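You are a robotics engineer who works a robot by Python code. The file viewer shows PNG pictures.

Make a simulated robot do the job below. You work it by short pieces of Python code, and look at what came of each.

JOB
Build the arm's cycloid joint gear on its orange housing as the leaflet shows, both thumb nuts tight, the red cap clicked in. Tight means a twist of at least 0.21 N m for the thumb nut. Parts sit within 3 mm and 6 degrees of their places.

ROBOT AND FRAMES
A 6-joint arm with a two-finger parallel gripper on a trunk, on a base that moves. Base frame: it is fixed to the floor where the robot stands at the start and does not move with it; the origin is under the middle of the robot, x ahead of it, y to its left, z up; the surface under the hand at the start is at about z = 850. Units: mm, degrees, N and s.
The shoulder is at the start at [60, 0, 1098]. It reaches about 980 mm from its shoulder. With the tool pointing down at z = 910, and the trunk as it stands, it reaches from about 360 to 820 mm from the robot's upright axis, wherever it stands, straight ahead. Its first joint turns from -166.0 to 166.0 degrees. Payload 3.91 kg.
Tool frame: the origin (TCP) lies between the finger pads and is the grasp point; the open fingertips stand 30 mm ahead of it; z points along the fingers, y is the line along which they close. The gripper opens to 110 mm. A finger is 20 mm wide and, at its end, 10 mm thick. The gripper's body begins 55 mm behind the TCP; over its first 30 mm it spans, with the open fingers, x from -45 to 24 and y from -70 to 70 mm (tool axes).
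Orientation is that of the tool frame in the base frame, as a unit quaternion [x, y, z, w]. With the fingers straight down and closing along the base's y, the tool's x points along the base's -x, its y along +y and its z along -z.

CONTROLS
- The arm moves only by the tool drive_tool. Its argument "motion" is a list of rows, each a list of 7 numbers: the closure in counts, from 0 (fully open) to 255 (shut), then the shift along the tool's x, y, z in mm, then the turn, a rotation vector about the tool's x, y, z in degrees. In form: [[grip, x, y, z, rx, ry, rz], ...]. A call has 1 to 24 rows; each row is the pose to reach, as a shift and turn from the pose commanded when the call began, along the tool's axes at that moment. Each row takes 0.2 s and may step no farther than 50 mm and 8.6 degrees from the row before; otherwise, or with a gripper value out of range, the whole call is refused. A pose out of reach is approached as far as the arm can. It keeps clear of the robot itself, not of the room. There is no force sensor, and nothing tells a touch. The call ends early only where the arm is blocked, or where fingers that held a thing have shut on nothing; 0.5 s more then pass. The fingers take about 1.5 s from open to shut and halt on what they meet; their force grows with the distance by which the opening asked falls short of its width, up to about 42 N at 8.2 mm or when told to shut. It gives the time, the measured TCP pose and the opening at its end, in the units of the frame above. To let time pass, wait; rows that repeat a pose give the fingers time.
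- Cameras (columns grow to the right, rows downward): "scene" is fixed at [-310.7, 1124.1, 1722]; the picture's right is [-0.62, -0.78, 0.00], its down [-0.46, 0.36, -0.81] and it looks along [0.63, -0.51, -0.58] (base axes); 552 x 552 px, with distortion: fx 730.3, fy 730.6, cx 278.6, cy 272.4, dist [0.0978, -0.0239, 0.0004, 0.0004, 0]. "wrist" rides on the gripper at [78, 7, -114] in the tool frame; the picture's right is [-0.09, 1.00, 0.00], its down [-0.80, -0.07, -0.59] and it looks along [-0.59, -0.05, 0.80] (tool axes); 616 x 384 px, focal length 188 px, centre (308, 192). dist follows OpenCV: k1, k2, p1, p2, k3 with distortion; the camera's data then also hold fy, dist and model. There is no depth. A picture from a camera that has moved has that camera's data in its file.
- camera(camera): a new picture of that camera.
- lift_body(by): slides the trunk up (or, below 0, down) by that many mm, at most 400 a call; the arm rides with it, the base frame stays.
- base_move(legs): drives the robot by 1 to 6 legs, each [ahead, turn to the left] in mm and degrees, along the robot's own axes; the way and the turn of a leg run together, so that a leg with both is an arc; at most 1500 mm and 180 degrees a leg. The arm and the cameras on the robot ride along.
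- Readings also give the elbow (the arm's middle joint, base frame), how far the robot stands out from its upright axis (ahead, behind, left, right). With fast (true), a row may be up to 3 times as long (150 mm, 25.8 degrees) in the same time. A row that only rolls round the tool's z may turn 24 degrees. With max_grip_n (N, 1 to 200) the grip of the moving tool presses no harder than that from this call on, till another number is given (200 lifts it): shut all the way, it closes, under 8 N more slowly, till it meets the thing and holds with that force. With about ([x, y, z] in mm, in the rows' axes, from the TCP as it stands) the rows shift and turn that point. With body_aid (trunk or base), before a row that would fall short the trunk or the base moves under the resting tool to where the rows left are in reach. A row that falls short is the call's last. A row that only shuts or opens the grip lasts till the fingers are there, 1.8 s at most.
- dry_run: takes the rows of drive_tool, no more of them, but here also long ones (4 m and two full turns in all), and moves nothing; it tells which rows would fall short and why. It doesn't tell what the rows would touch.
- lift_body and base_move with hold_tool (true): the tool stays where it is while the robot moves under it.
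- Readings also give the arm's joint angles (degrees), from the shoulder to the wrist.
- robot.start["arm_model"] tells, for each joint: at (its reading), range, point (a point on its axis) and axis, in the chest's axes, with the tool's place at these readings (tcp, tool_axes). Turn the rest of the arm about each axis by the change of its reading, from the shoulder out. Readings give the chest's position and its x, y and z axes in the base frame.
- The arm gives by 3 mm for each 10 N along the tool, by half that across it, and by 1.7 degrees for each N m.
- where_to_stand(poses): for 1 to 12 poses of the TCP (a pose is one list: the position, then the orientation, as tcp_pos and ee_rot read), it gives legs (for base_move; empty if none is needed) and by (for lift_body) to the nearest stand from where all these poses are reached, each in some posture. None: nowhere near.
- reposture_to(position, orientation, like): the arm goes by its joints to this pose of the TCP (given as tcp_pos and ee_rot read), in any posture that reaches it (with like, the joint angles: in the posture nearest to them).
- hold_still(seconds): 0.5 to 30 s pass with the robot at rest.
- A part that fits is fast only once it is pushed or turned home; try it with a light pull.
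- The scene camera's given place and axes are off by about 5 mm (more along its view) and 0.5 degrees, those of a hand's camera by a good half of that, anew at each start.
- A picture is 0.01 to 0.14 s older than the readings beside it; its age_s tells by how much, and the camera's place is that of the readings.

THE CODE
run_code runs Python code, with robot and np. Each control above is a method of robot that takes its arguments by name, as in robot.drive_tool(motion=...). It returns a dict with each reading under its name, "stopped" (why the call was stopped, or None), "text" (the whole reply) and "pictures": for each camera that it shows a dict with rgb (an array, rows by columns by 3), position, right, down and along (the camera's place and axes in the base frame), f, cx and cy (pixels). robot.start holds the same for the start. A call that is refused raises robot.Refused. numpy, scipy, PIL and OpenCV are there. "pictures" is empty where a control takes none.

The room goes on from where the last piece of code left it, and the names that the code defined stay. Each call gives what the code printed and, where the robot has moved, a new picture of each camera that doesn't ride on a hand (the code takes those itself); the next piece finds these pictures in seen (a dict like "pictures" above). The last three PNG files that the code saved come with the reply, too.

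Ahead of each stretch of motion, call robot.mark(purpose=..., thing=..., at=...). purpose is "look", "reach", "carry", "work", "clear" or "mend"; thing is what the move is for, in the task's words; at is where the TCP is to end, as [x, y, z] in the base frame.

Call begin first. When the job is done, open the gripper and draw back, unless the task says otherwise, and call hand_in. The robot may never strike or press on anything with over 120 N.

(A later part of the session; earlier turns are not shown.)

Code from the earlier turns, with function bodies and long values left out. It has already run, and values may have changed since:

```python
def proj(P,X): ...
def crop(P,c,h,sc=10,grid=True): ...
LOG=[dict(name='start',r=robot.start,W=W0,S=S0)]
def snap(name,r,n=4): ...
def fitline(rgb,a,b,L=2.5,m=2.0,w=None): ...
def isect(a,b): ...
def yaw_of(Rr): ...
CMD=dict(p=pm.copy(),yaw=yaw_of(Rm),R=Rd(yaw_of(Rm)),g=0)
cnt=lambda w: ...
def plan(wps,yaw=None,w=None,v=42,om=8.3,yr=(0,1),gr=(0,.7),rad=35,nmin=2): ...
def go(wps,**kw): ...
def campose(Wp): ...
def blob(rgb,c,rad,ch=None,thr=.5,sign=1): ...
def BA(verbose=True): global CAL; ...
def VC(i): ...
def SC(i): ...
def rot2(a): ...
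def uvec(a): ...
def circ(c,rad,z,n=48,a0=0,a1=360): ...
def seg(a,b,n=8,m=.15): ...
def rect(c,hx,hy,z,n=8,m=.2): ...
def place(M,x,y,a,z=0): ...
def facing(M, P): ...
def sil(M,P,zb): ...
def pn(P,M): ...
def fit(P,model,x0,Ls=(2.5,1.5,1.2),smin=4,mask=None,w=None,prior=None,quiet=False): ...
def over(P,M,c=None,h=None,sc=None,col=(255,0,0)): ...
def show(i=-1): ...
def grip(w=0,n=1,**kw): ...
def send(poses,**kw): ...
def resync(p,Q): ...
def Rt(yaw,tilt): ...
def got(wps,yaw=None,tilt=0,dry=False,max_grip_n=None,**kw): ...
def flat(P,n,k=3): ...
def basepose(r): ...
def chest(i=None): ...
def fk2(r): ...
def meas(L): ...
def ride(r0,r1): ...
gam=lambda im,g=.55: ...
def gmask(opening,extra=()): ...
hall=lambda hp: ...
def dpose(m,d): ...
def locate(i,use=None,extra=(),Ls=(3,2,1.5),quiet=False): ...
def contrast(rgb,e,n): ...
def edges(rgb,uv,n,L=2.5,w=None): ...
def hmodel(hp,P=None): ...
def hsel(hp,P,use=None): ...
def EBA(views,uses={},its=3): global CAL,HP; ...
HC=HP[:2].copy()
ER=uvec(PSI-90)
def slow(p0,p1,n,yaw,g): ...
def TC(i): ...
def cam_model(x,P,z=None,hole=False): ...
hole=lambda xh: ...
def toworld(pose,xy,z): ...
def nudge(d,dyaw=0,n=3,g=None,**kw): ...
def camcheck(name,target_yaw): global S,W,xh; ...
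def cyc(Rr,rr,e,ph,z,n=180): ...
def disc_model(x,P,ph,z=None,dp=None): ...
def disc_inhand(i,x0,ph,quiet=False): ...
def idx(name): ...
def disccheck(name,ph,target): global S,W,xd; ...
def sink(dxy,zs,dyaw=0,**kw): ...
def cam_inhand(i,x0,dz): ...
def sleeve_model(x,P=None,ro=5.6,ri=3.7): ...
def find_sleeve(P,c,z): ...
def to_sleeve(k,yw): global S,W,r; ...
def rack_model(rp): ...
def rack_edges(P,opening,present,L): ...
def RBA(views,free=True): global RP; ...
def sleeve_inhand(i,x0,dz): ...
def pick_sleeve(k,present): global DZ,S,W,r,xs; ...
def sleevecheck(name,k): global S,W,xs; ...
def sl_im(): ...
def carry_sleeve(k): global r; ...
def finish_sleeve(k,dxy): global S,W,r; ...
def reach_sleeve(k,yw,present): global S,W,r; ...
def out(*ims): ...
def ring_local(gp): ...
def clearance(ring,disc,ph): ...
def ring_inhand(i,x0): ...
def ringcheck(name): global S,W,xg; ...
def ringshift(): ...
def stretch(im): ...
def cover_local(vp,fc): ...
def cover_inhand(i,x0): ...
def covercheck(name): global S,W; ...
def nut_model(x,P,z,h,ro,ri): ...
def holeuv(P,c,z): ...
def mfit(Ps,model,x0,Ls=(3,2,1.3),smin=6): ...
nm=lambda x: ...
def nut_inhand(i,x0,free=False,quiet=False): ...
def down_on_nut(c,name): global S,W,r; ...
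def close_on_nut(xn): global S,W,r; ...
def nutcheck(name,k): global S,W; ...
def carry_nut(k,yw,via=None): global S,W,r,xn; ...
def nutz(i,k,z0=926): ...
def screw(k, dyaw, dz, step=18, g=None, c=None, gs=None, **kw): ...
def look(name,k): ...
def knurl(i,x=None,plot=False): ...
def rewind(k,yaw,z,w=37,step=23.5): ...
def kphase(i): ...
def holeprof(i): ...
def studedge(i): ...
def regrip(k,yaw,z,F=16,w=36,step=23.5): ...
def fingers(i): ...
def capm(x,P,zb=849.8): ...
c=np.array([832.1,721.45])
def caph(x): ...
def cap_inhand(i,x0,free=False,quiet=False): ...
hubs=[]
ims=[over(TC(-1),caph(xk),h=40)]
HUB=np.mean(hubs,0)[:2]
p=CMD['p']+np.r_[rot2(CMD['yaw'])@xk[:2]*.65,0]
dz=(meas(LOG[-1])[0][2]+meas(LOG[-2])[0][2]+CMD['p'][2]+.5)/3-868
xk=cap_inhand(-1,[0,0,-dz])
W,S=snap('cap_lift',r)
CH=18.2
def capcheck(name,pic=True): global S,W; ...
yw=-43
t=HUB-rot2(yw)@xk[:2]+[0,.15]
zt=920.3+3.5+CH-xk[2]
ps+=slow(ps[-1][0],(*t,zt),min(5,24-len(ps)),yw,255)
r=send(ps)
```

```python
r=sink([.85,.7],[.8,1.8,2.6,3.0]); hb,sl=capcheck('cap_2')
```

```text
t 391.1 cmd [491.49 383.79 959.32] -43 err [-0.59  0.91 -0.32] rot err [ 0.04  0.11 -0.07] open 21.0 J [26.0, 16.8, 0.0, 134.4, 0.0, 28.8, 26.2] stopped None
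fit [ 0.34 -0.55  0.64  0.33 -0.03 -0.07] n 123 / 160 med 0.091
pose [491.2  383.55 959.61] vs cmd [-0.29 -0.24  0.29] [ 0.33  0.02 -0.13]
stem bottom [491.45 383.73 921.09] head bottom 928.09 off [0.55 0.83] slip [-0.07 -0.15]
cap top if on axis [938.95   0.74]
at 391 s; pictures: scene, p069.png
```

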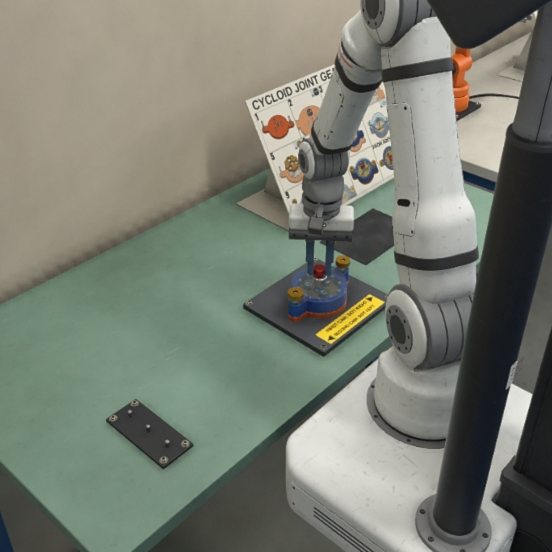

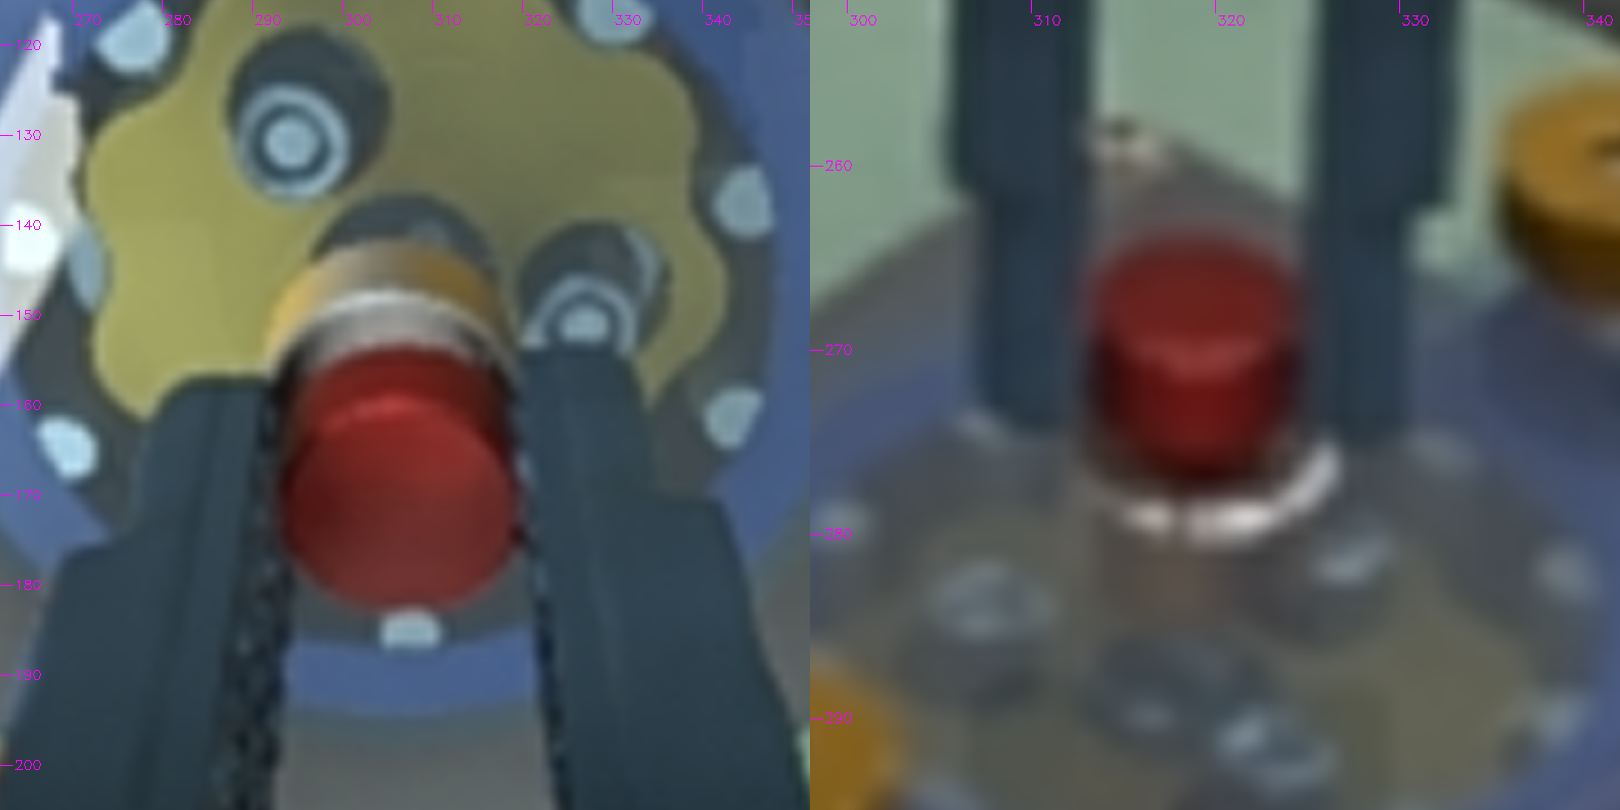

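```python
r=sink([-.4,-.5],[.4,1.4,2.7,3.8,4.5]); hb,sl=capcheck('cap_3')
```

```text
t 392.3 cmd [491.09 383.29 954.82] -43 err [-0.29  0.51  0.28] rot err [ 0.04  0.11 -0.07] open 21.0 J [26.2, 17.5, 0.0, 134.4, 0.1, 28.2, 26.0] stopped None
fit [ 0.7  -0.57  0.44  0.31  0.01 -0.09] n 120 / 160 med 0.11
pose [491.16 382.35 955.19] vs cmd [ 0.07 -0.93  0.37] [ 0.37  0.12 -0.12]
stem bottom [491.35 382.56 916.67] head bottom 923.67 off [ 0.44 -0.34] slip [-0.15 -0.13]
cap top if on axis [935.68  -0.07]
at 392 s; pictures: scene, p070.png
```

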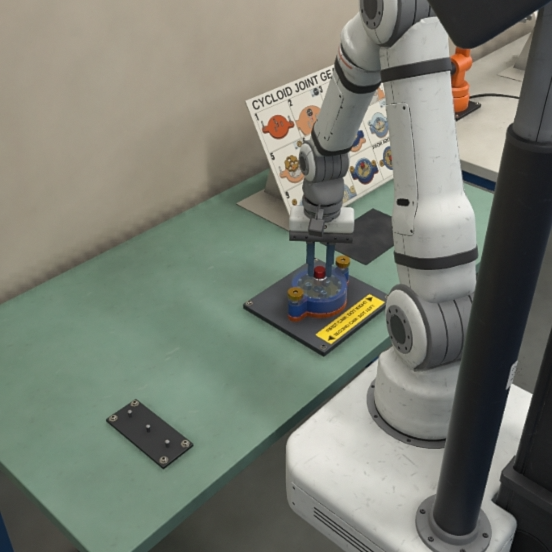

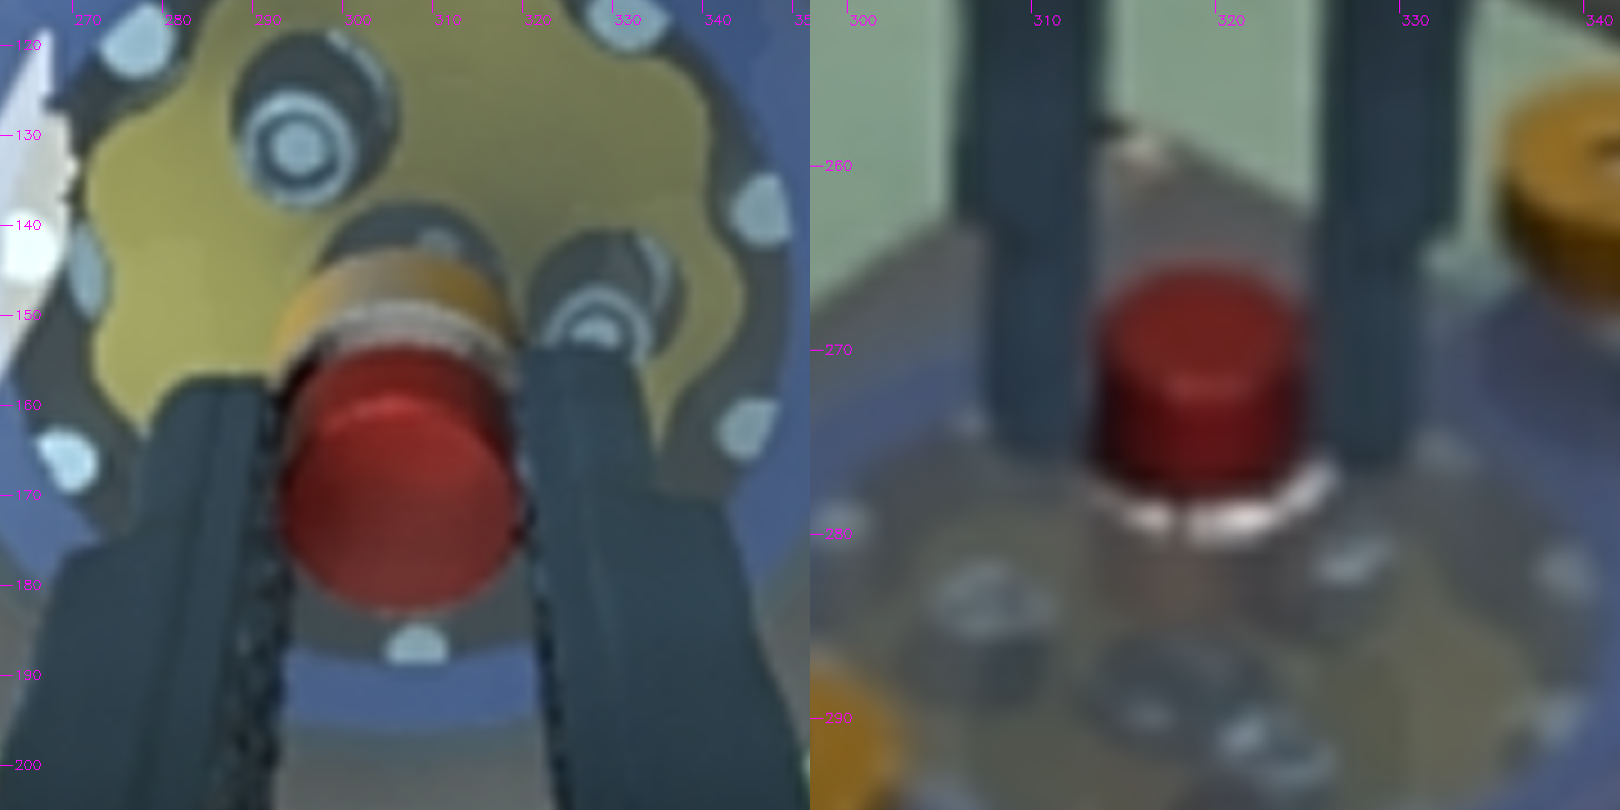

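```python
robot.mark(purpose='work',thing='red cap',at=[*HUB,951.8])
r=sink([-.25,.15],[.5,1.5,3,4.5,6,7.5,8.8,9.6],max_grip_n=42); hb,sl=capcheck('cap_press1'); show()
```

```text
t 394.2 cmd [490.84 383.44 945.22] -43 err [-0.94  0.46  7.08] rot err [-0.06  0.15 -0.07] open 20.3 J [26.0, 18.0, 0.0, 134.4, -0.3, 27.8, 26.5] stopped None
fit [ 0.59 -1.53  0.26  0.25 -0.06 -0.11] n 117 / 160 med 0.123
pose [490.66 382.75 952.51] vs cmd [-0.18 -0.69  7.29] [ 0.17  0.07 -0.14]
stem bottom [490.87 382.83 913.99] head bottom 920.99 off [-0.03 -0.07] slip [-0.46  0.03]
cap top if on axis [931.74   0.02]
tcp [-0.94  0.46  7.08] cam [-0.54  1.62  5.9 ] fk [-0.71  0.43  8.18]
at 394 s; pictures: scene, p071.png
```

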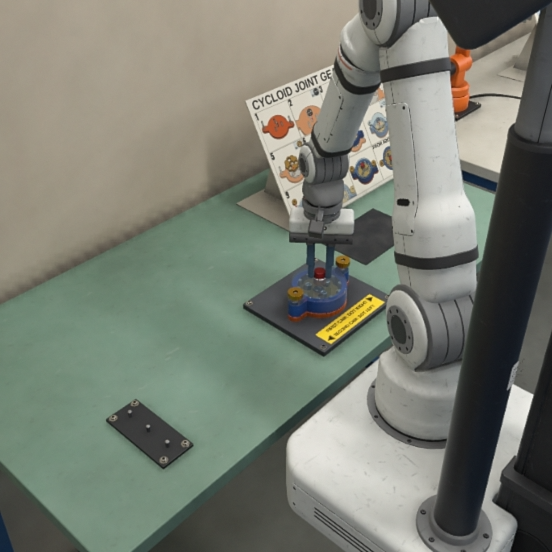

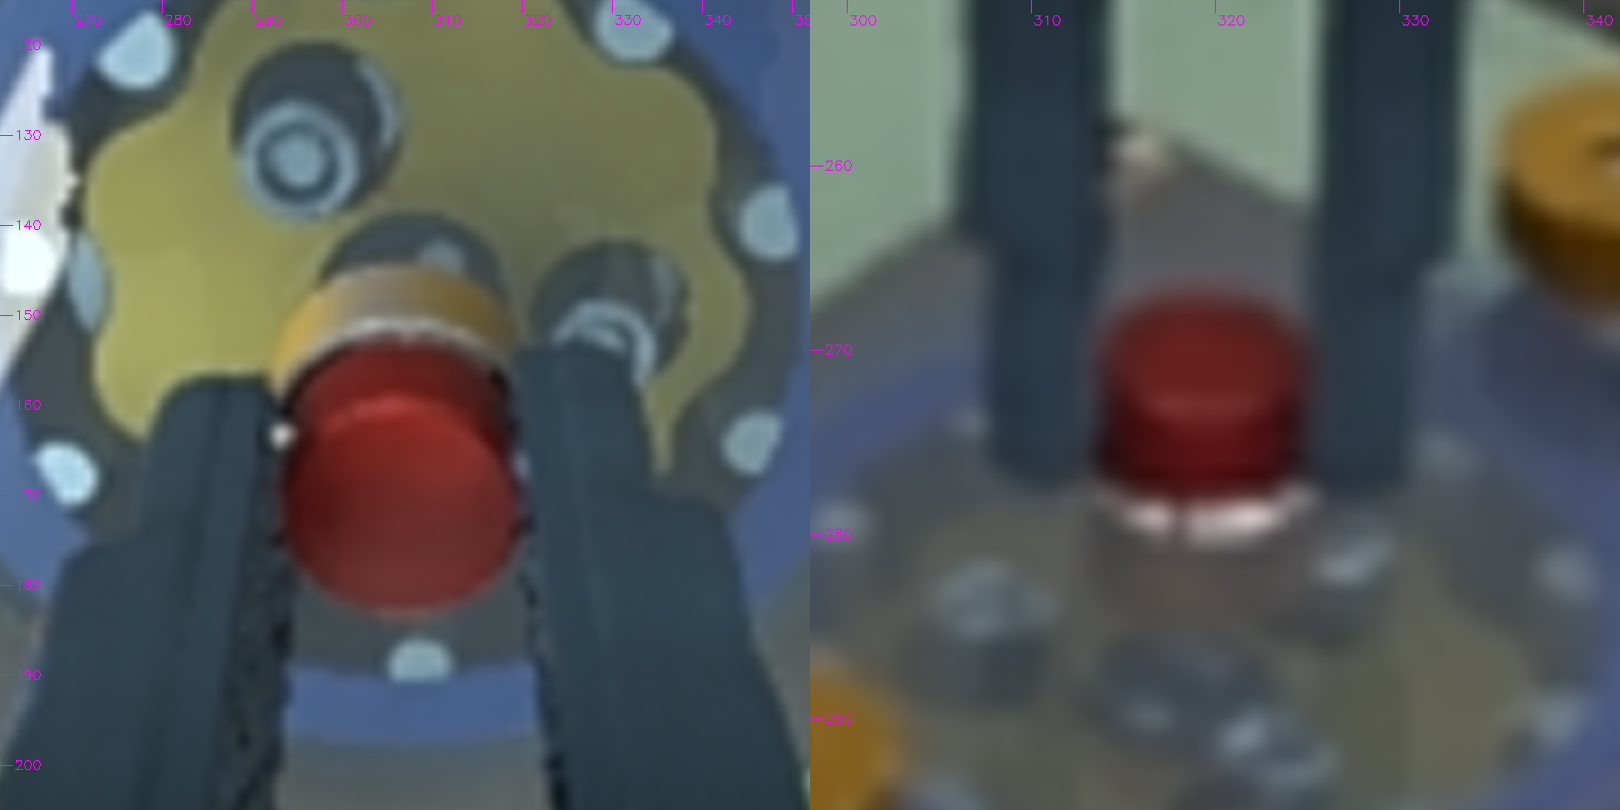

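```python
r=sink([0,0],[-2,-4.5,-6.6,-8,-8.9,-9.4]); hb,sl=capcheck('cap_pull'); show()
out(*[crop(LOG[idx(n_)]['S'],(319,274),12,25)[0] for n_ in ('cap_3','cap_press1','cap_pull')])
```

```text
t 395.6 cmd [490.84 383.44 954.62] -43 err [-1.74  0.76  1.48] rot err [ 0.04  0.11 -0.07] open 20.3 J [26.1, 17.2, 0.0, 134.5, 0.0, 28.3, 26.1] stopped None
fit [ 0.6  -0.98  0.67  0.21 -0.01 -0.07] n 120 / 160 med 0.088
pose [490.51 383.02 956.59] vs cmd [-0.33 -0.42  1.97] [ 0.23  0.06 -0.12]
stem bottom [490.73 383.14 918.07] head bottom 925.07 off [-0.17  0.24] slip [-0.13 -0.12]
cap top if on axis [935.55  -0.11]
tcp [-1.74  0.76  1.48] cam [-0.42  0.74  0.06] fk [-0.78  0.12  2.35]
at 396 s; pictures: scene, p072.png, p073.png
```

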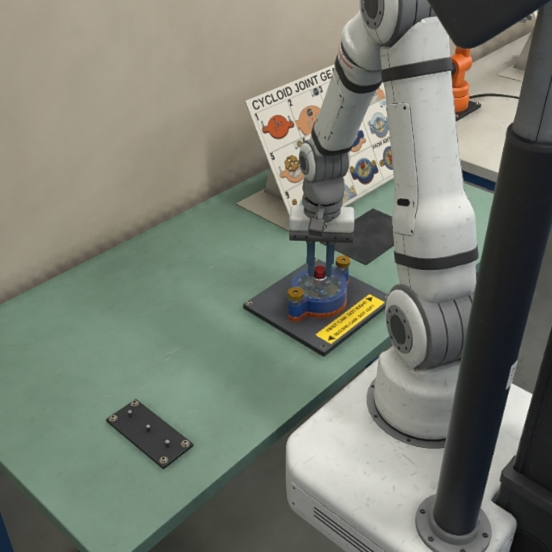

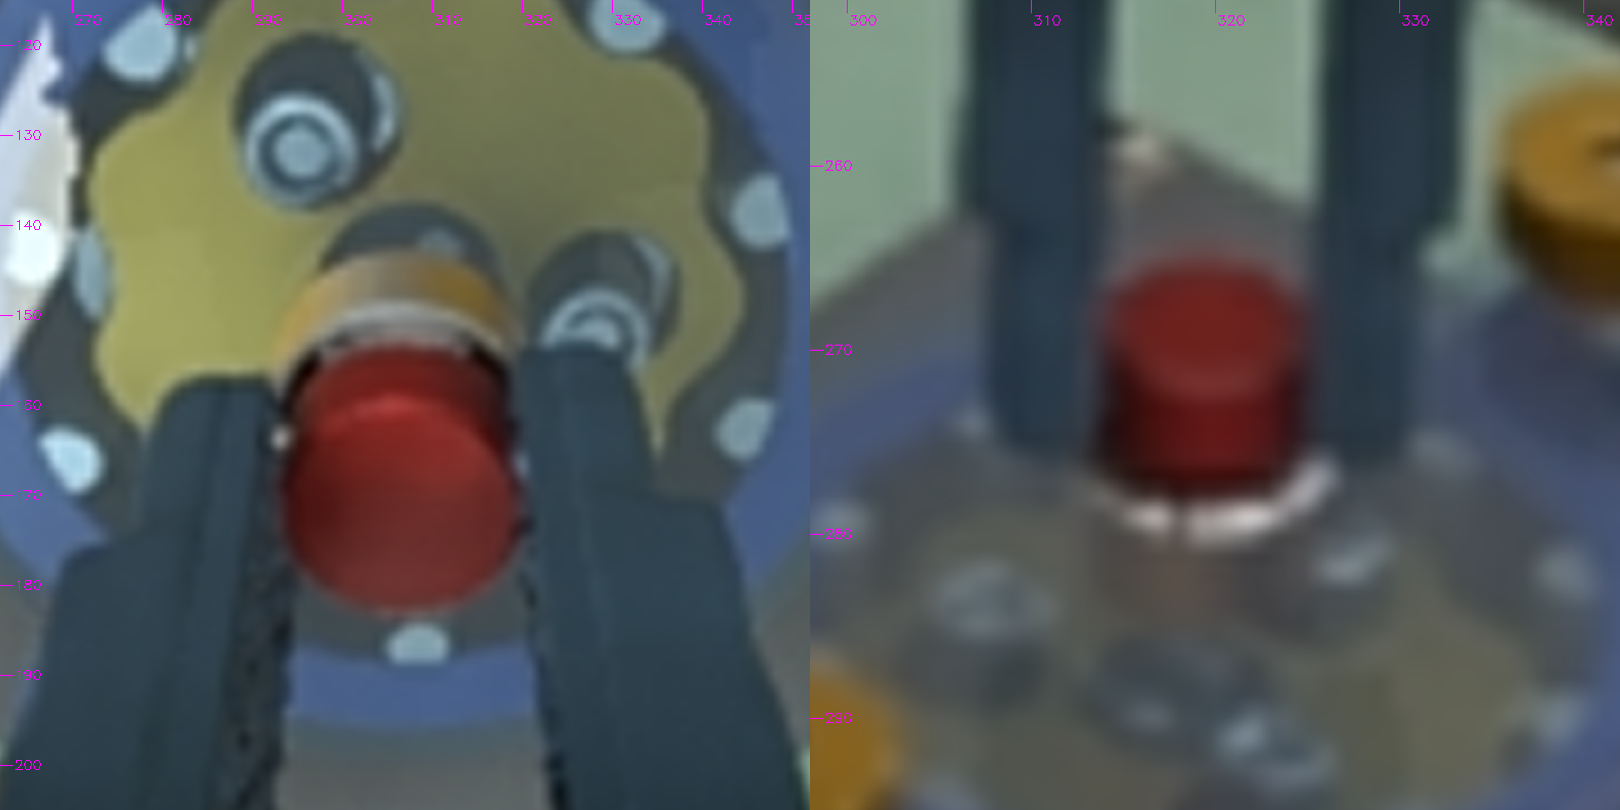

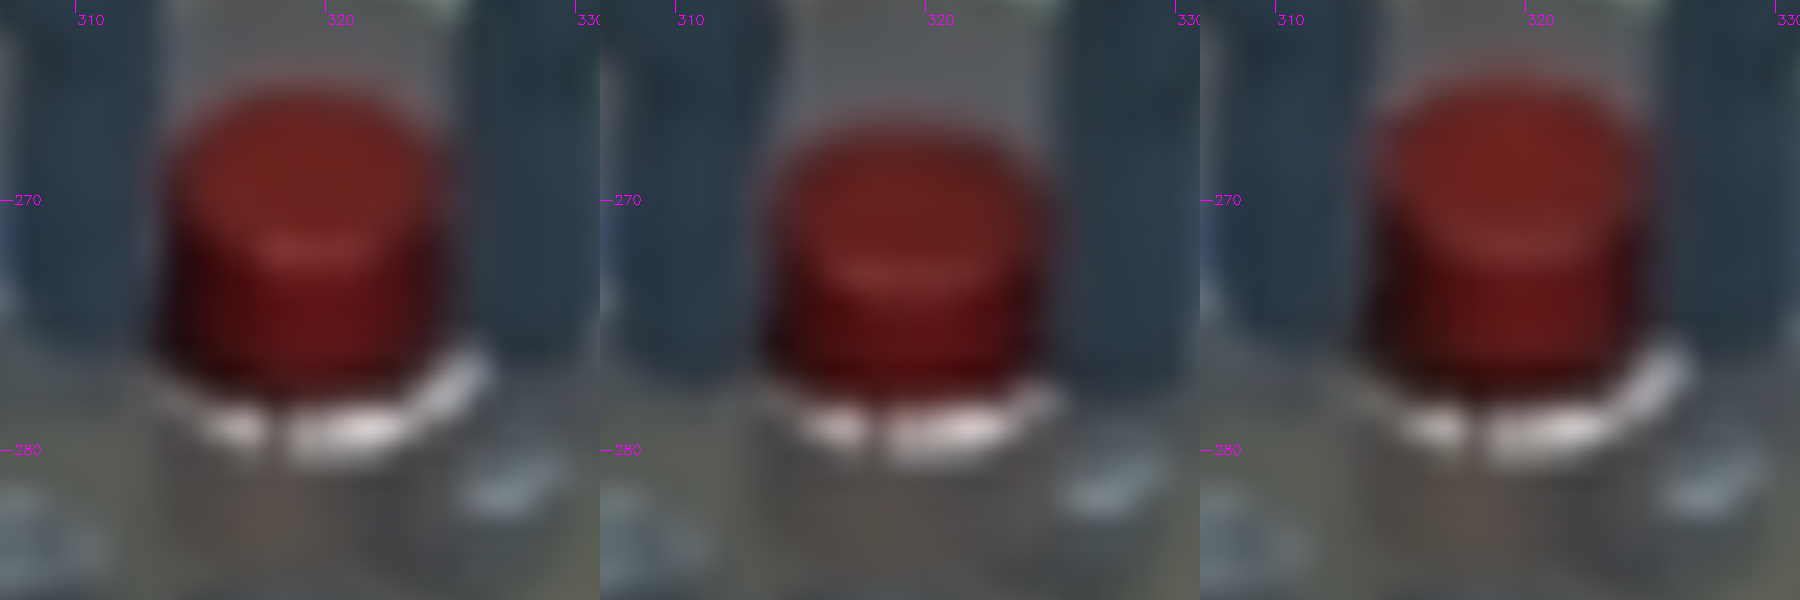

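```python
robot.mark(purpose='work',thing='red cap',at=[*HUB,968])
r=sink([0,0],[-1,-4,-8,-11.5,-13.5],max_grip_n=16); hb,sl=capcheck('cap_clear'); show()
```

```text
t 397.1 cmd [490.84 383.44 968.12] -43 err [ 0.76  0.96 -0.32] rot err [ 0.04  0.11 -0.07] open 20.8 J [26.0, 15.5, 0.0, 134.0, 0.1, 30.5, 26.2] stopped None
fit [-0.19 -0.99  0.58  0.18  0.01 -0.04] n 124 / 160 med 0.121
pose [490.85 383.64 968.9 ] vs cmd [0.01 0.2  0.78] [ 0.21  0.09 -0.13]
stem bottom [491.05 383.74 930.38] head bottom 937.38 off [0.15 0.85] slip [-0.11 -0.08]
cap top if on axis [947.65   0.64]
tcp [ 0.76  0.96 -0.32] cam [-0.4   1.72 -0.57] fk [0.03 0.81 1.46]
at 397 s; pictures: scene, p074.png
```

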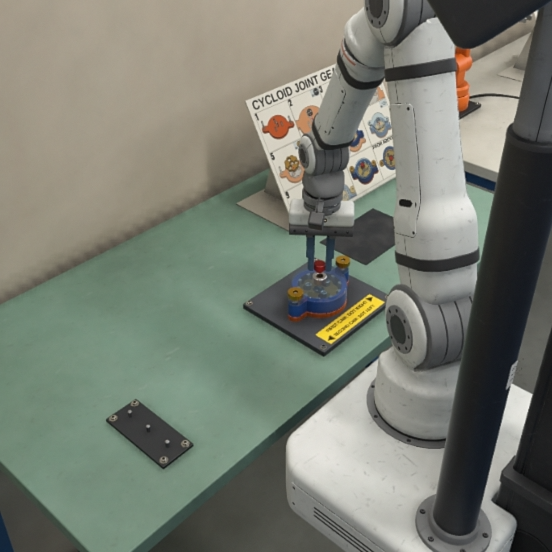

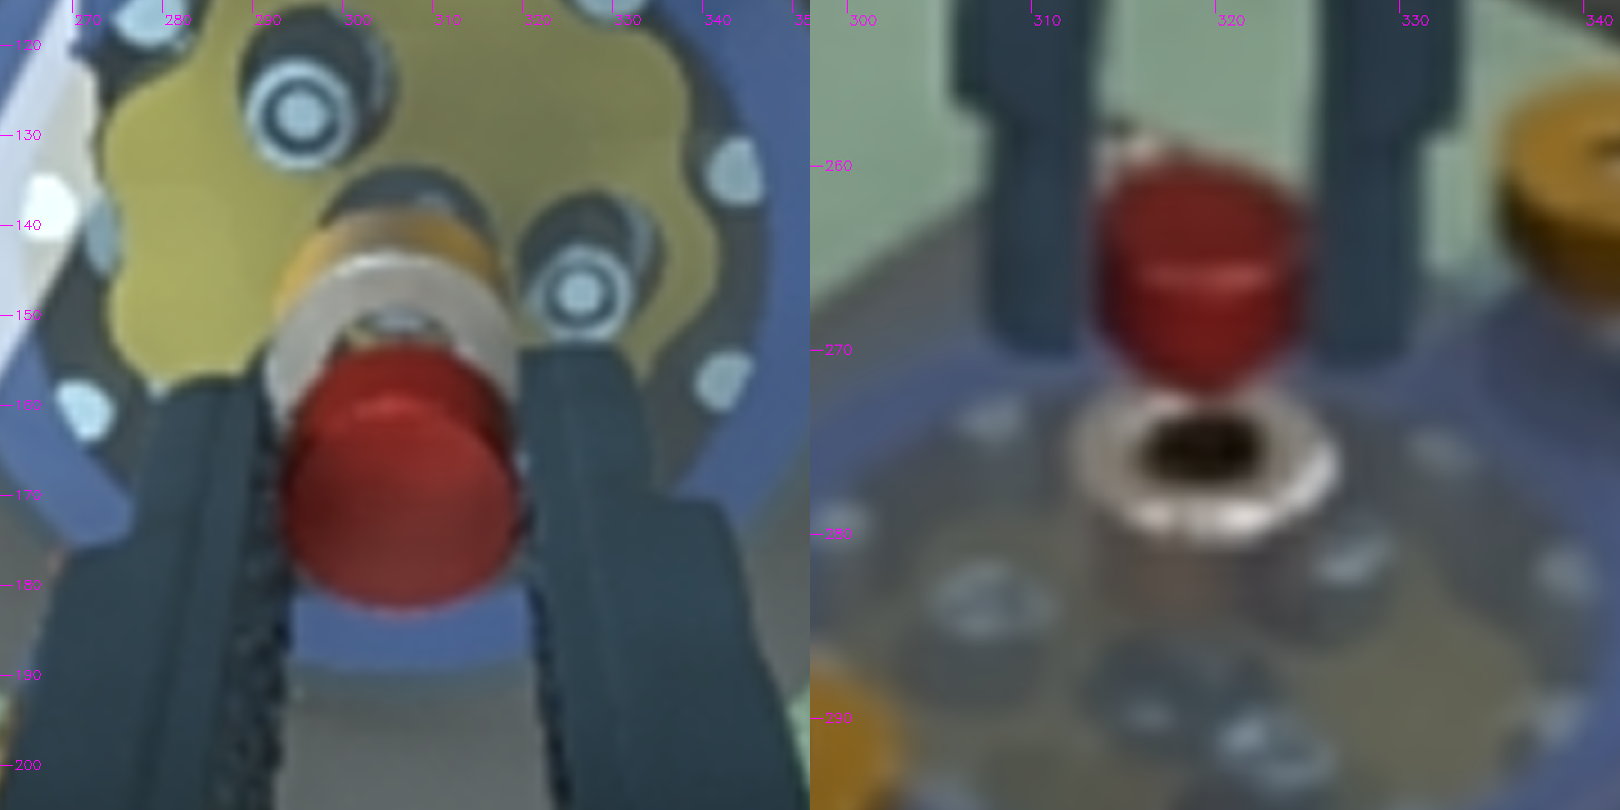

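```python
robot.mark(purpose='work',thing='red cap',at=[*HUB,951.8])
r=sink([-.05,-.25],[1.8,4.2,6.6,9,11.2,13.2,14.9,16.1,16.9]); hb,sl=capcheck('cap_in2'); show()
```

```text
t 399.1 cmd [490.79 383.19 951.22] -43 err [-0.39  0.31  2.28] rot err [ 0.04  0.11 -0.07] open 20.8 J [26.1, 17.7, 0.0, 134.5, 0.0, 27.9, 26.2] stopped None
fit [ 0.07 -0.91  0.49  0.31 -0.03 -0.08] n 119 / 160 med 0.121
pose [490.45 382.82 953.54] vs cmd [-0.34 -0.36  2.32] [ 0.37  0.05 -0.15]
stem bottom [490.68 383.03 915.02] head bottom 922.02 off [-0.23  0.13] slip [-0.6   0.41]
cap top if on axis [932.35  -0.33]
tcp [-0.39  0.31  2.28] cam [0.13 1.   0.44] fk [-0.91  0.4   2.76]
at 399 s; pictures: scene, p075.png
```

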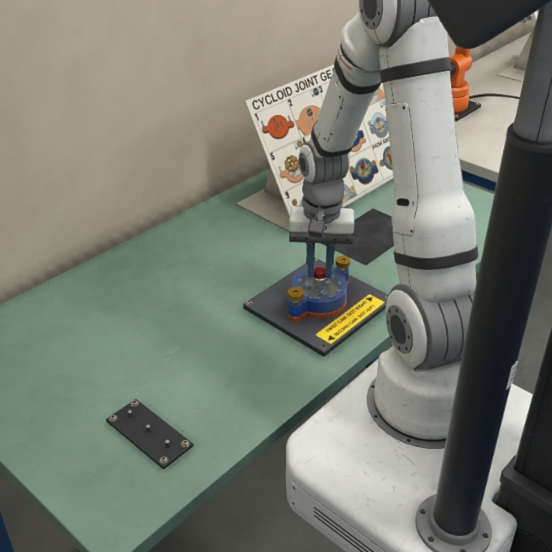

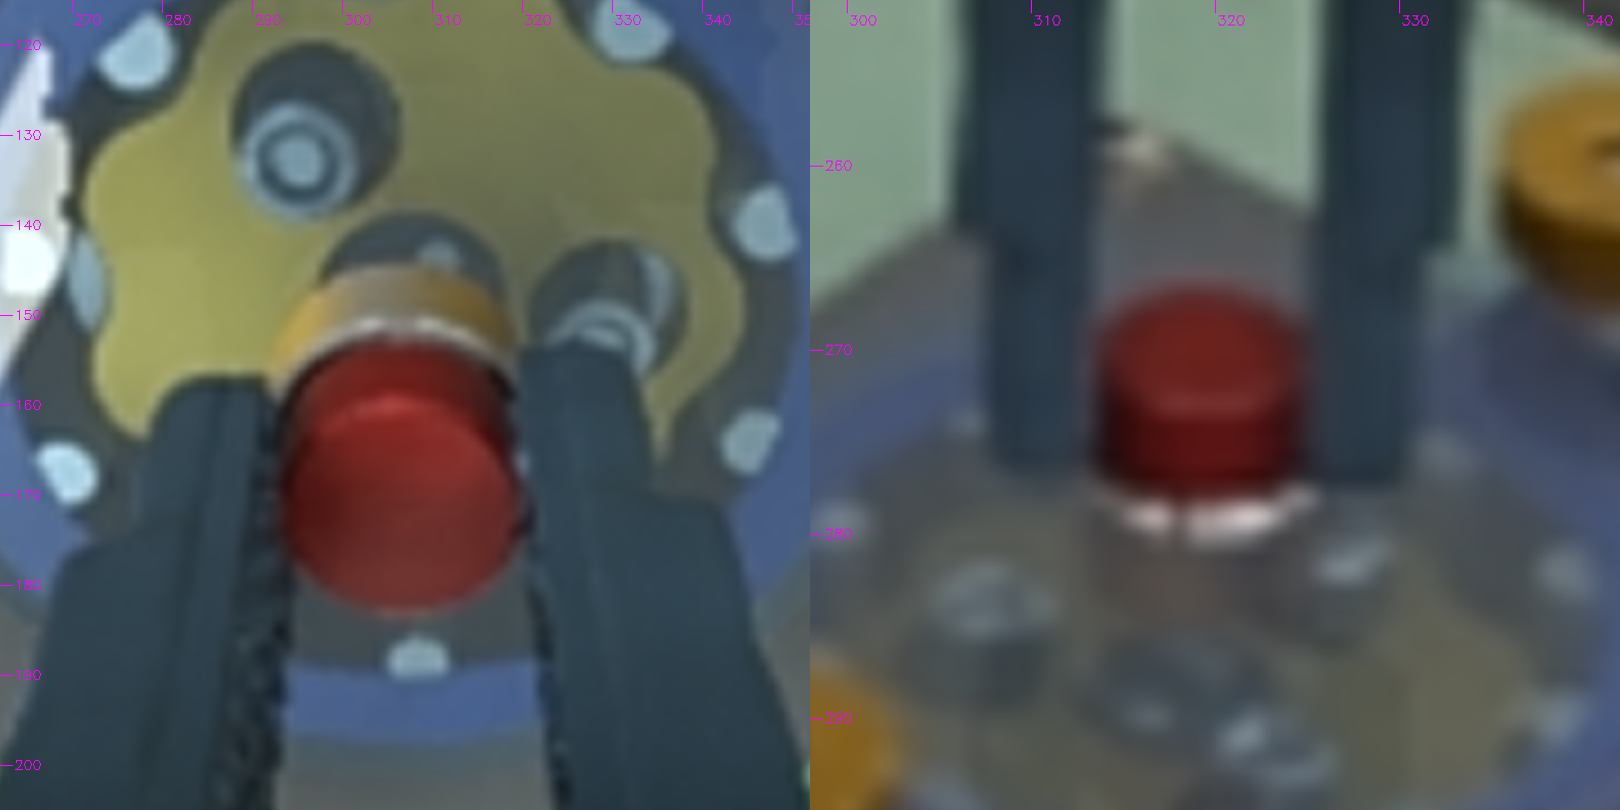

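```python
r=sink([.1,0],[.5,2,4,6,8,9.6,10.8,11.4],max_grip_n=42); hb,sl=capcheck('cap_press2'); show()
out(*[crop(LOG[idx(n_)]['S'],(319,274),12,25)[0] for n_ in ('cap_in2','cap_press1','cap_press2')])
out(*[crop(LOG[idx(n_)]['W'],(306,164),24,13)[0] for n_ in ('cap_in2','cap_press1','cap_press2')])
```

```text
t 400.9 cmd [490.89 383.19 939.82] -43 err [ 0.41  0.91 12.18] rot err [-0.08 -0.21 -0.07] open 20.5 J [26.1, 18.0, 0.0, 134.5, -0.1, 27.3, 26.2] stopped None
fit [-0.27 -1.11  0.48  0.21 -0.07 -0.16] n 116 / 160 med 0.122
pose [490.5  382.72 952.51] vs cmd [-0.39 -0.47 12.68] [ 0.14 -0.29 -0.17]
stem bottom [490.96 382.77 913.99] head bottom 920.99 off [ 0.05 -0.12] slip [-0.7   0.61]
cap top if on axis [931.71   0.28]
tcp [ 0.41  0.91 12.18] cam [-0.31  2.01 11.34] fk [-0.51 -0.82 12.98]
at 401 s; pictures: scene, p076.png, p077.png, p078.png
```

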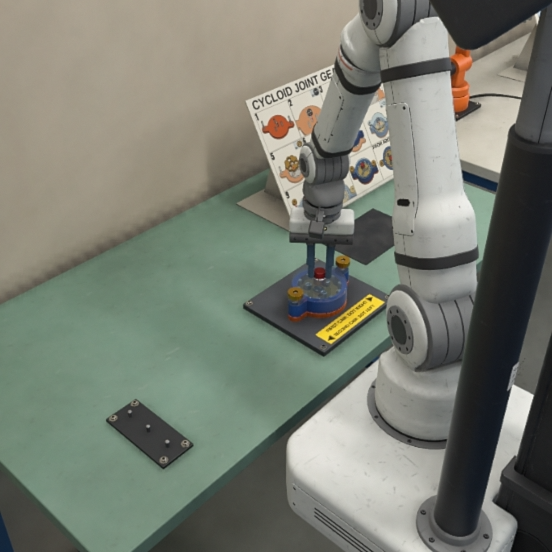

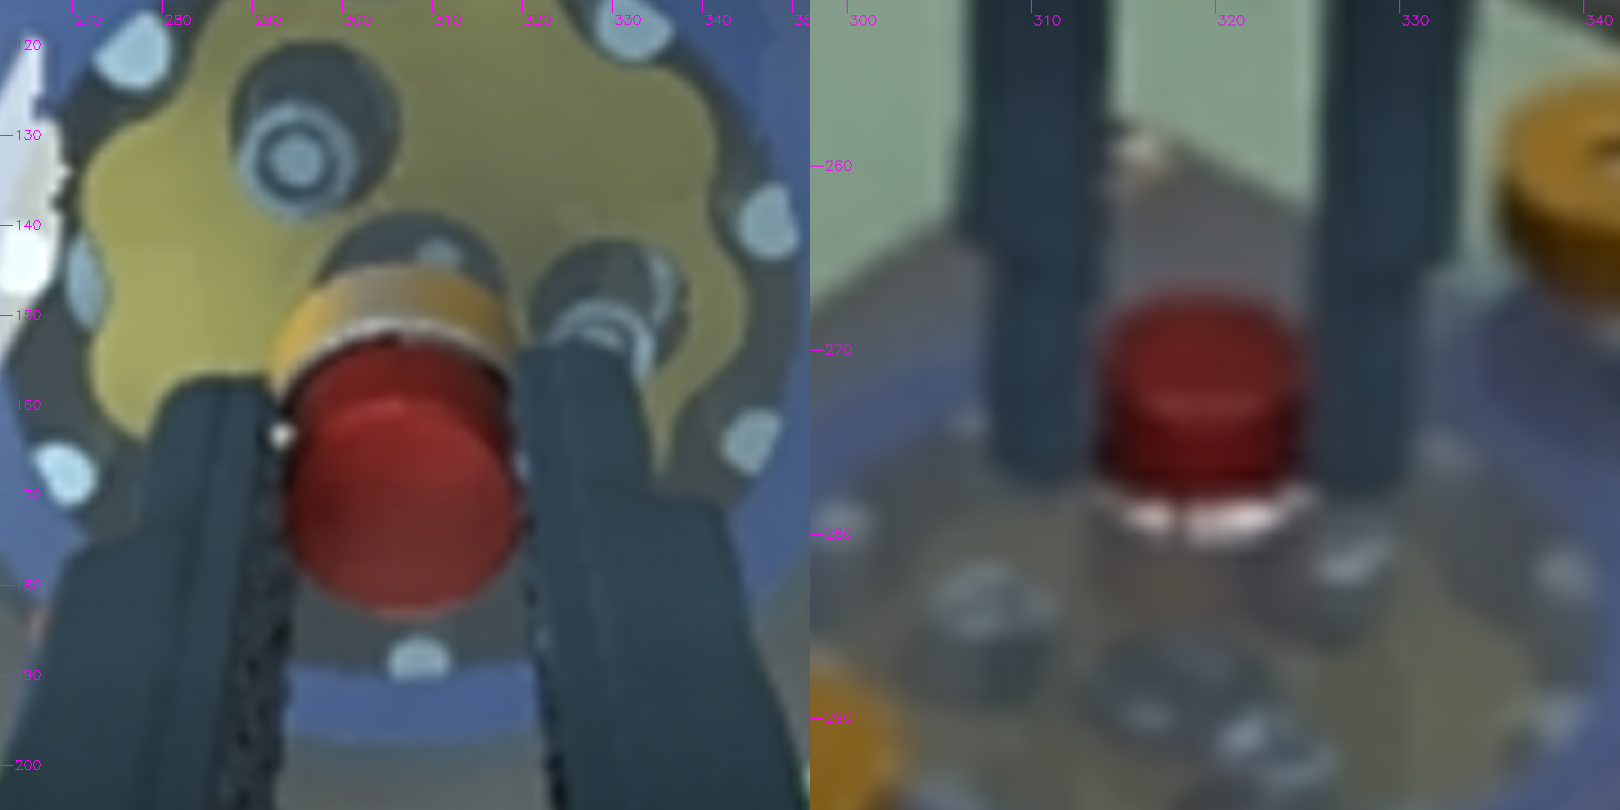

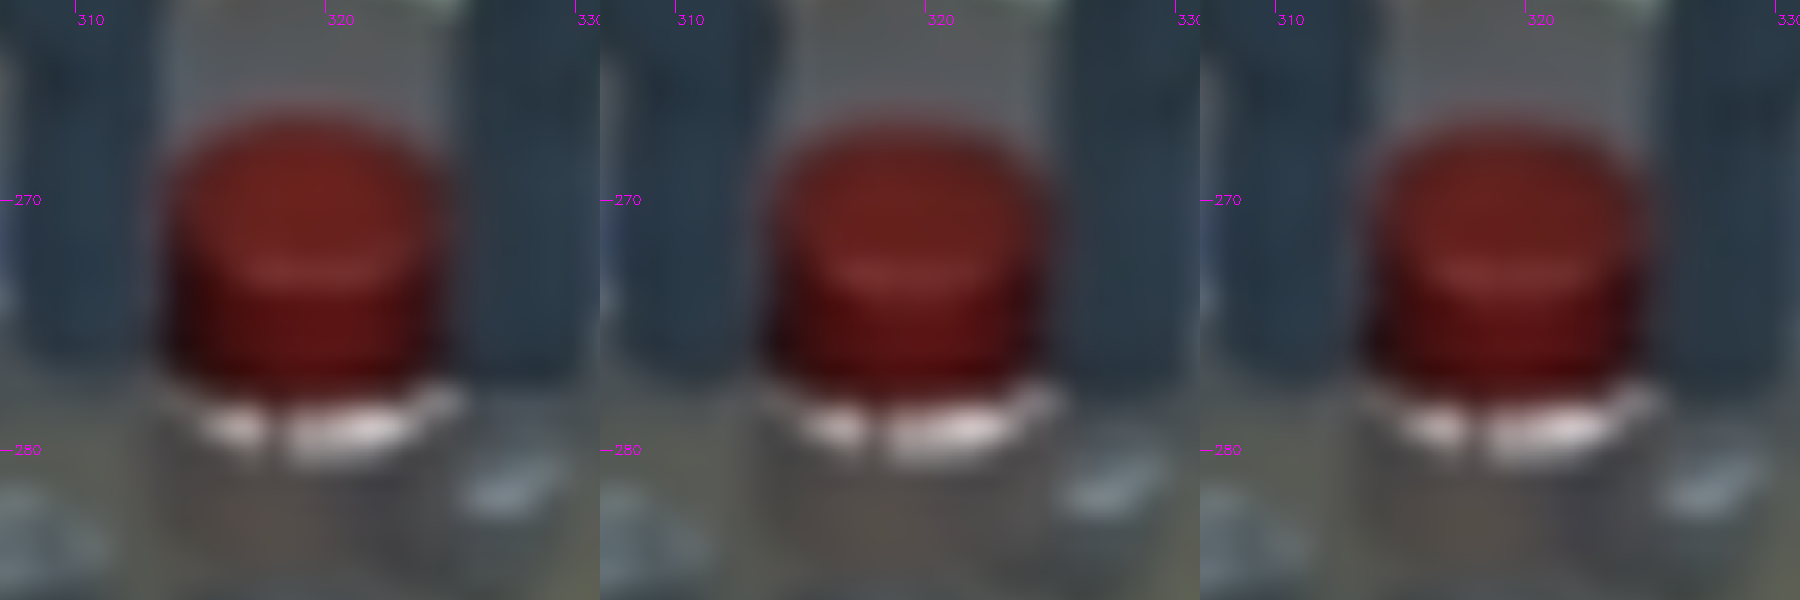

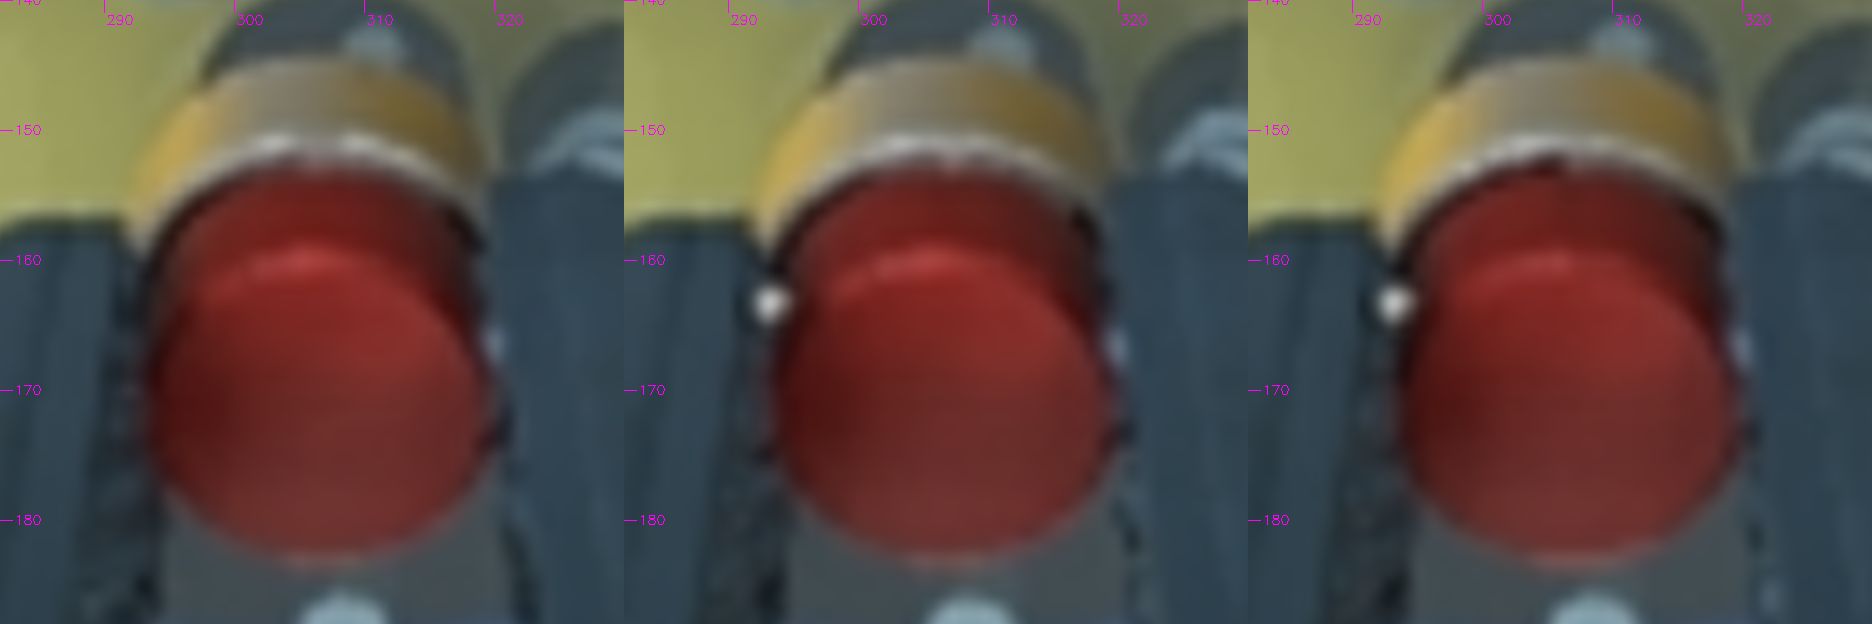

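```python
r=sink([0,0],[-2,-4.8,-7.2,-8.9,-9.9,-10.3]); hb,sl=capcheck('cap_ease',False); show()
r=grip(0,max_grip_n=3); hb,sl=capcheck('cap_soft'); show()
```

```text
t 402.4 cmd [490.89 383.19 950.12] -43 err [0.51 0.91 1.78] rot err [-0.04 -0.11 -0.18] open 20.4 J [26.1, 17.8, 0.0, 134.6, -0.1, 27.6, 26.2] stopped None
fit [ 0.15 -1.5   0.58  0.29 -0.03 -0.08] n 117 / 160 med 0.116
pose [490.71 382.56 952.44] vs cmd [-0.18 -0.63  2.32] [ 0.26 -0.04 -0.16]
stem bottom [491.   382.69 913.92] head bottom 920.92 off [ 0.1  -0.21] slip [-0.31 -0.1 ]
cap top if on axis [932.26  -0.24]
tcp [0.51 0.91 1.78] cam [-0.53  1.48  0.62] fk [-1.14  0.26  2.73]
t 403.0 cmd [490.89 383.19 950.12] -43 err [0.51 0.91 1.78] rot err [-0.08 -0.21 -0.18] open 21.3 J [26.1, 17.8, 0.0, 134.6, -0.1, 27.5, 26.3] stopped None
fit [-0.14 -1.43  0.53  0.27 -0.03 -0.09] n 116 / 160 med 0.114
pose [490.57 382.62 952.42] vs cmd [-0.32 -0.56  2.3 ] [ 0.21 -0.12 -0.23]
stem bottom [490.92 382.73 913.9 ] head bottom 920.9 off [ 0.01 -0.17] slip [-0.42  0.4 ]
cap top if on axis [931.94   0.08]
tcp [0.51 0.91 1.78] cam [-0.51  1.57  0.59] fk [-0.8   0.16  2.81]
at 403 s; pictures: scene, p079.png
```

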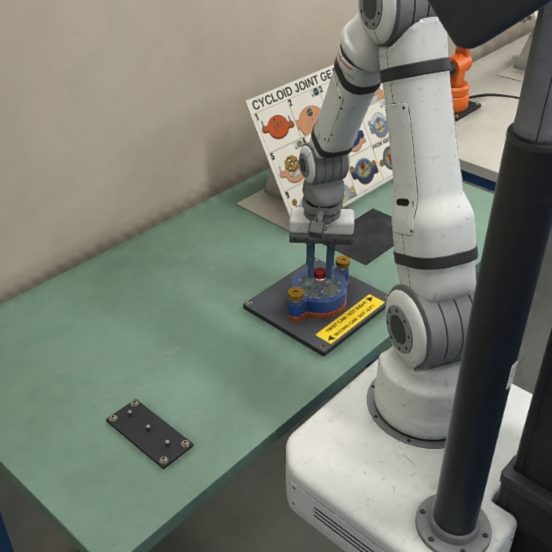

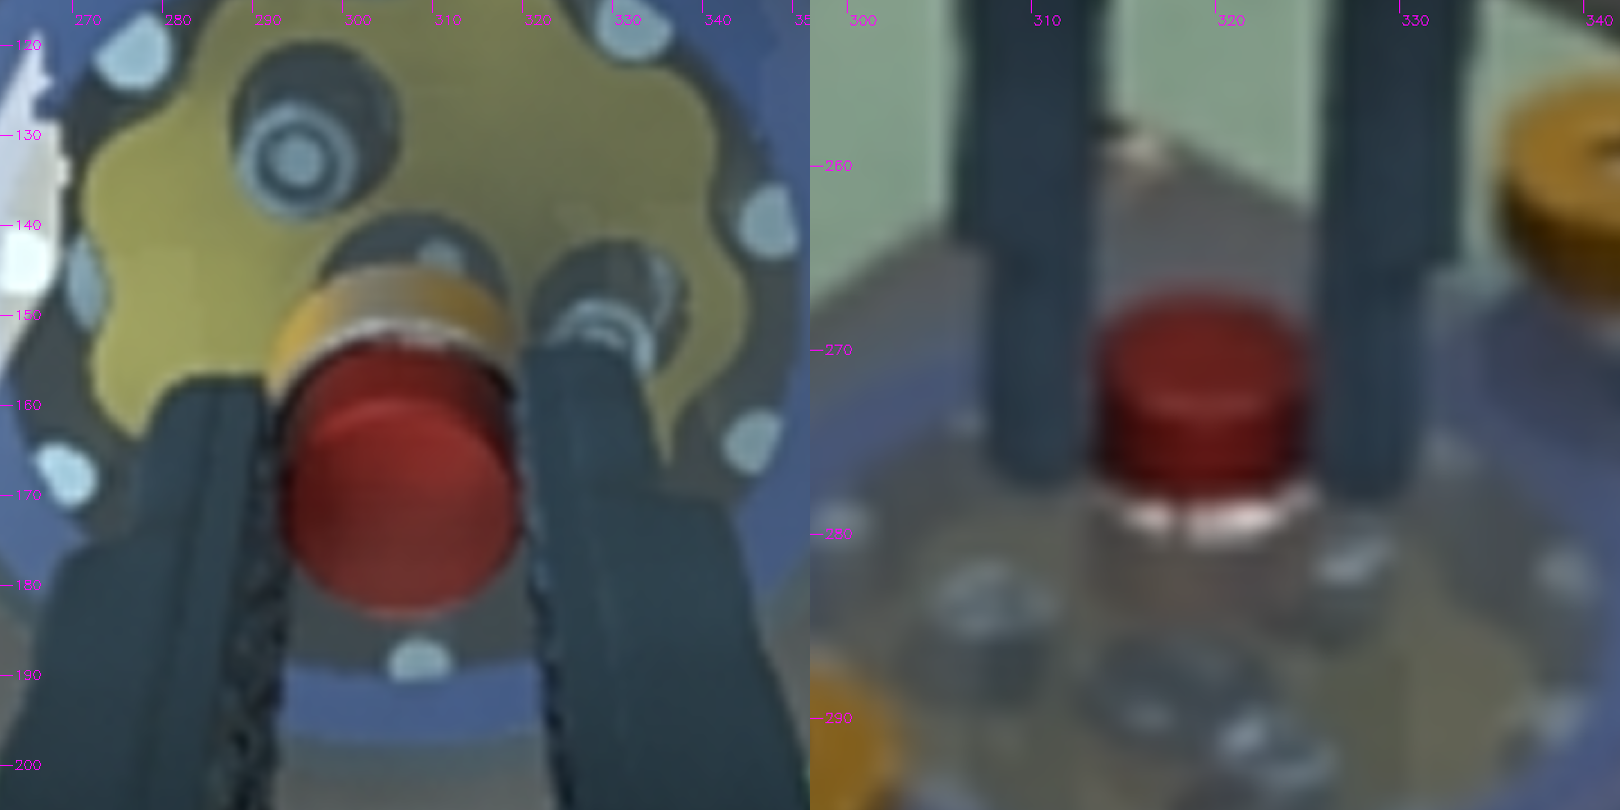

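```python
r=sink([0,0],[-1,-2,-3,-3.9,-4.7,-5.3]); hb,sl=capcheck('cap_pull2'); show()
out(*[crop(LOG[idx(n_)]['S'],(319,274),12,25)[0] for n_ in ('cap_pull','cap_soft','cap_pull2')])
out(*[crop(LOG[idx(n_)]['W'],(306,164),24,13)[0] for n_ in ('cap_pull','cap_soft','cap_pull2')])
```

```text
t 404.6 cmd [490.89 383.19 955.42] -43 err [-1.19  0.91  0.78] rot err [-0.26 -0.02 -0.07] open 21.4 J [25.9, 17.3, 0.0, 134.5, -0.3, 28.2, 26.6] stopped None
fit [ 0.96 -1.83  0.79  0.37 -0.03 -0.1 ] n 123 / 160 med 0.095
pose [491.01 382.94 956.66] vs cmd [ 0.12 -0.25  1.24] [ 0.21 -0.05 -0.21]
stem bottom [491.31 383.04 918.14] head bottom 925.14 off [0.41 0.14] slip [-0.23 -0.12]
cap top if on axis [936.32   0.23]
tcp [-1.19  0.91  0.78] cam [-0.34  2.73 -0.8 ] fk [-1.04  1.15  1.34]
at 405 s; pictures: scene, p080.png, p081.png, p082.png
```

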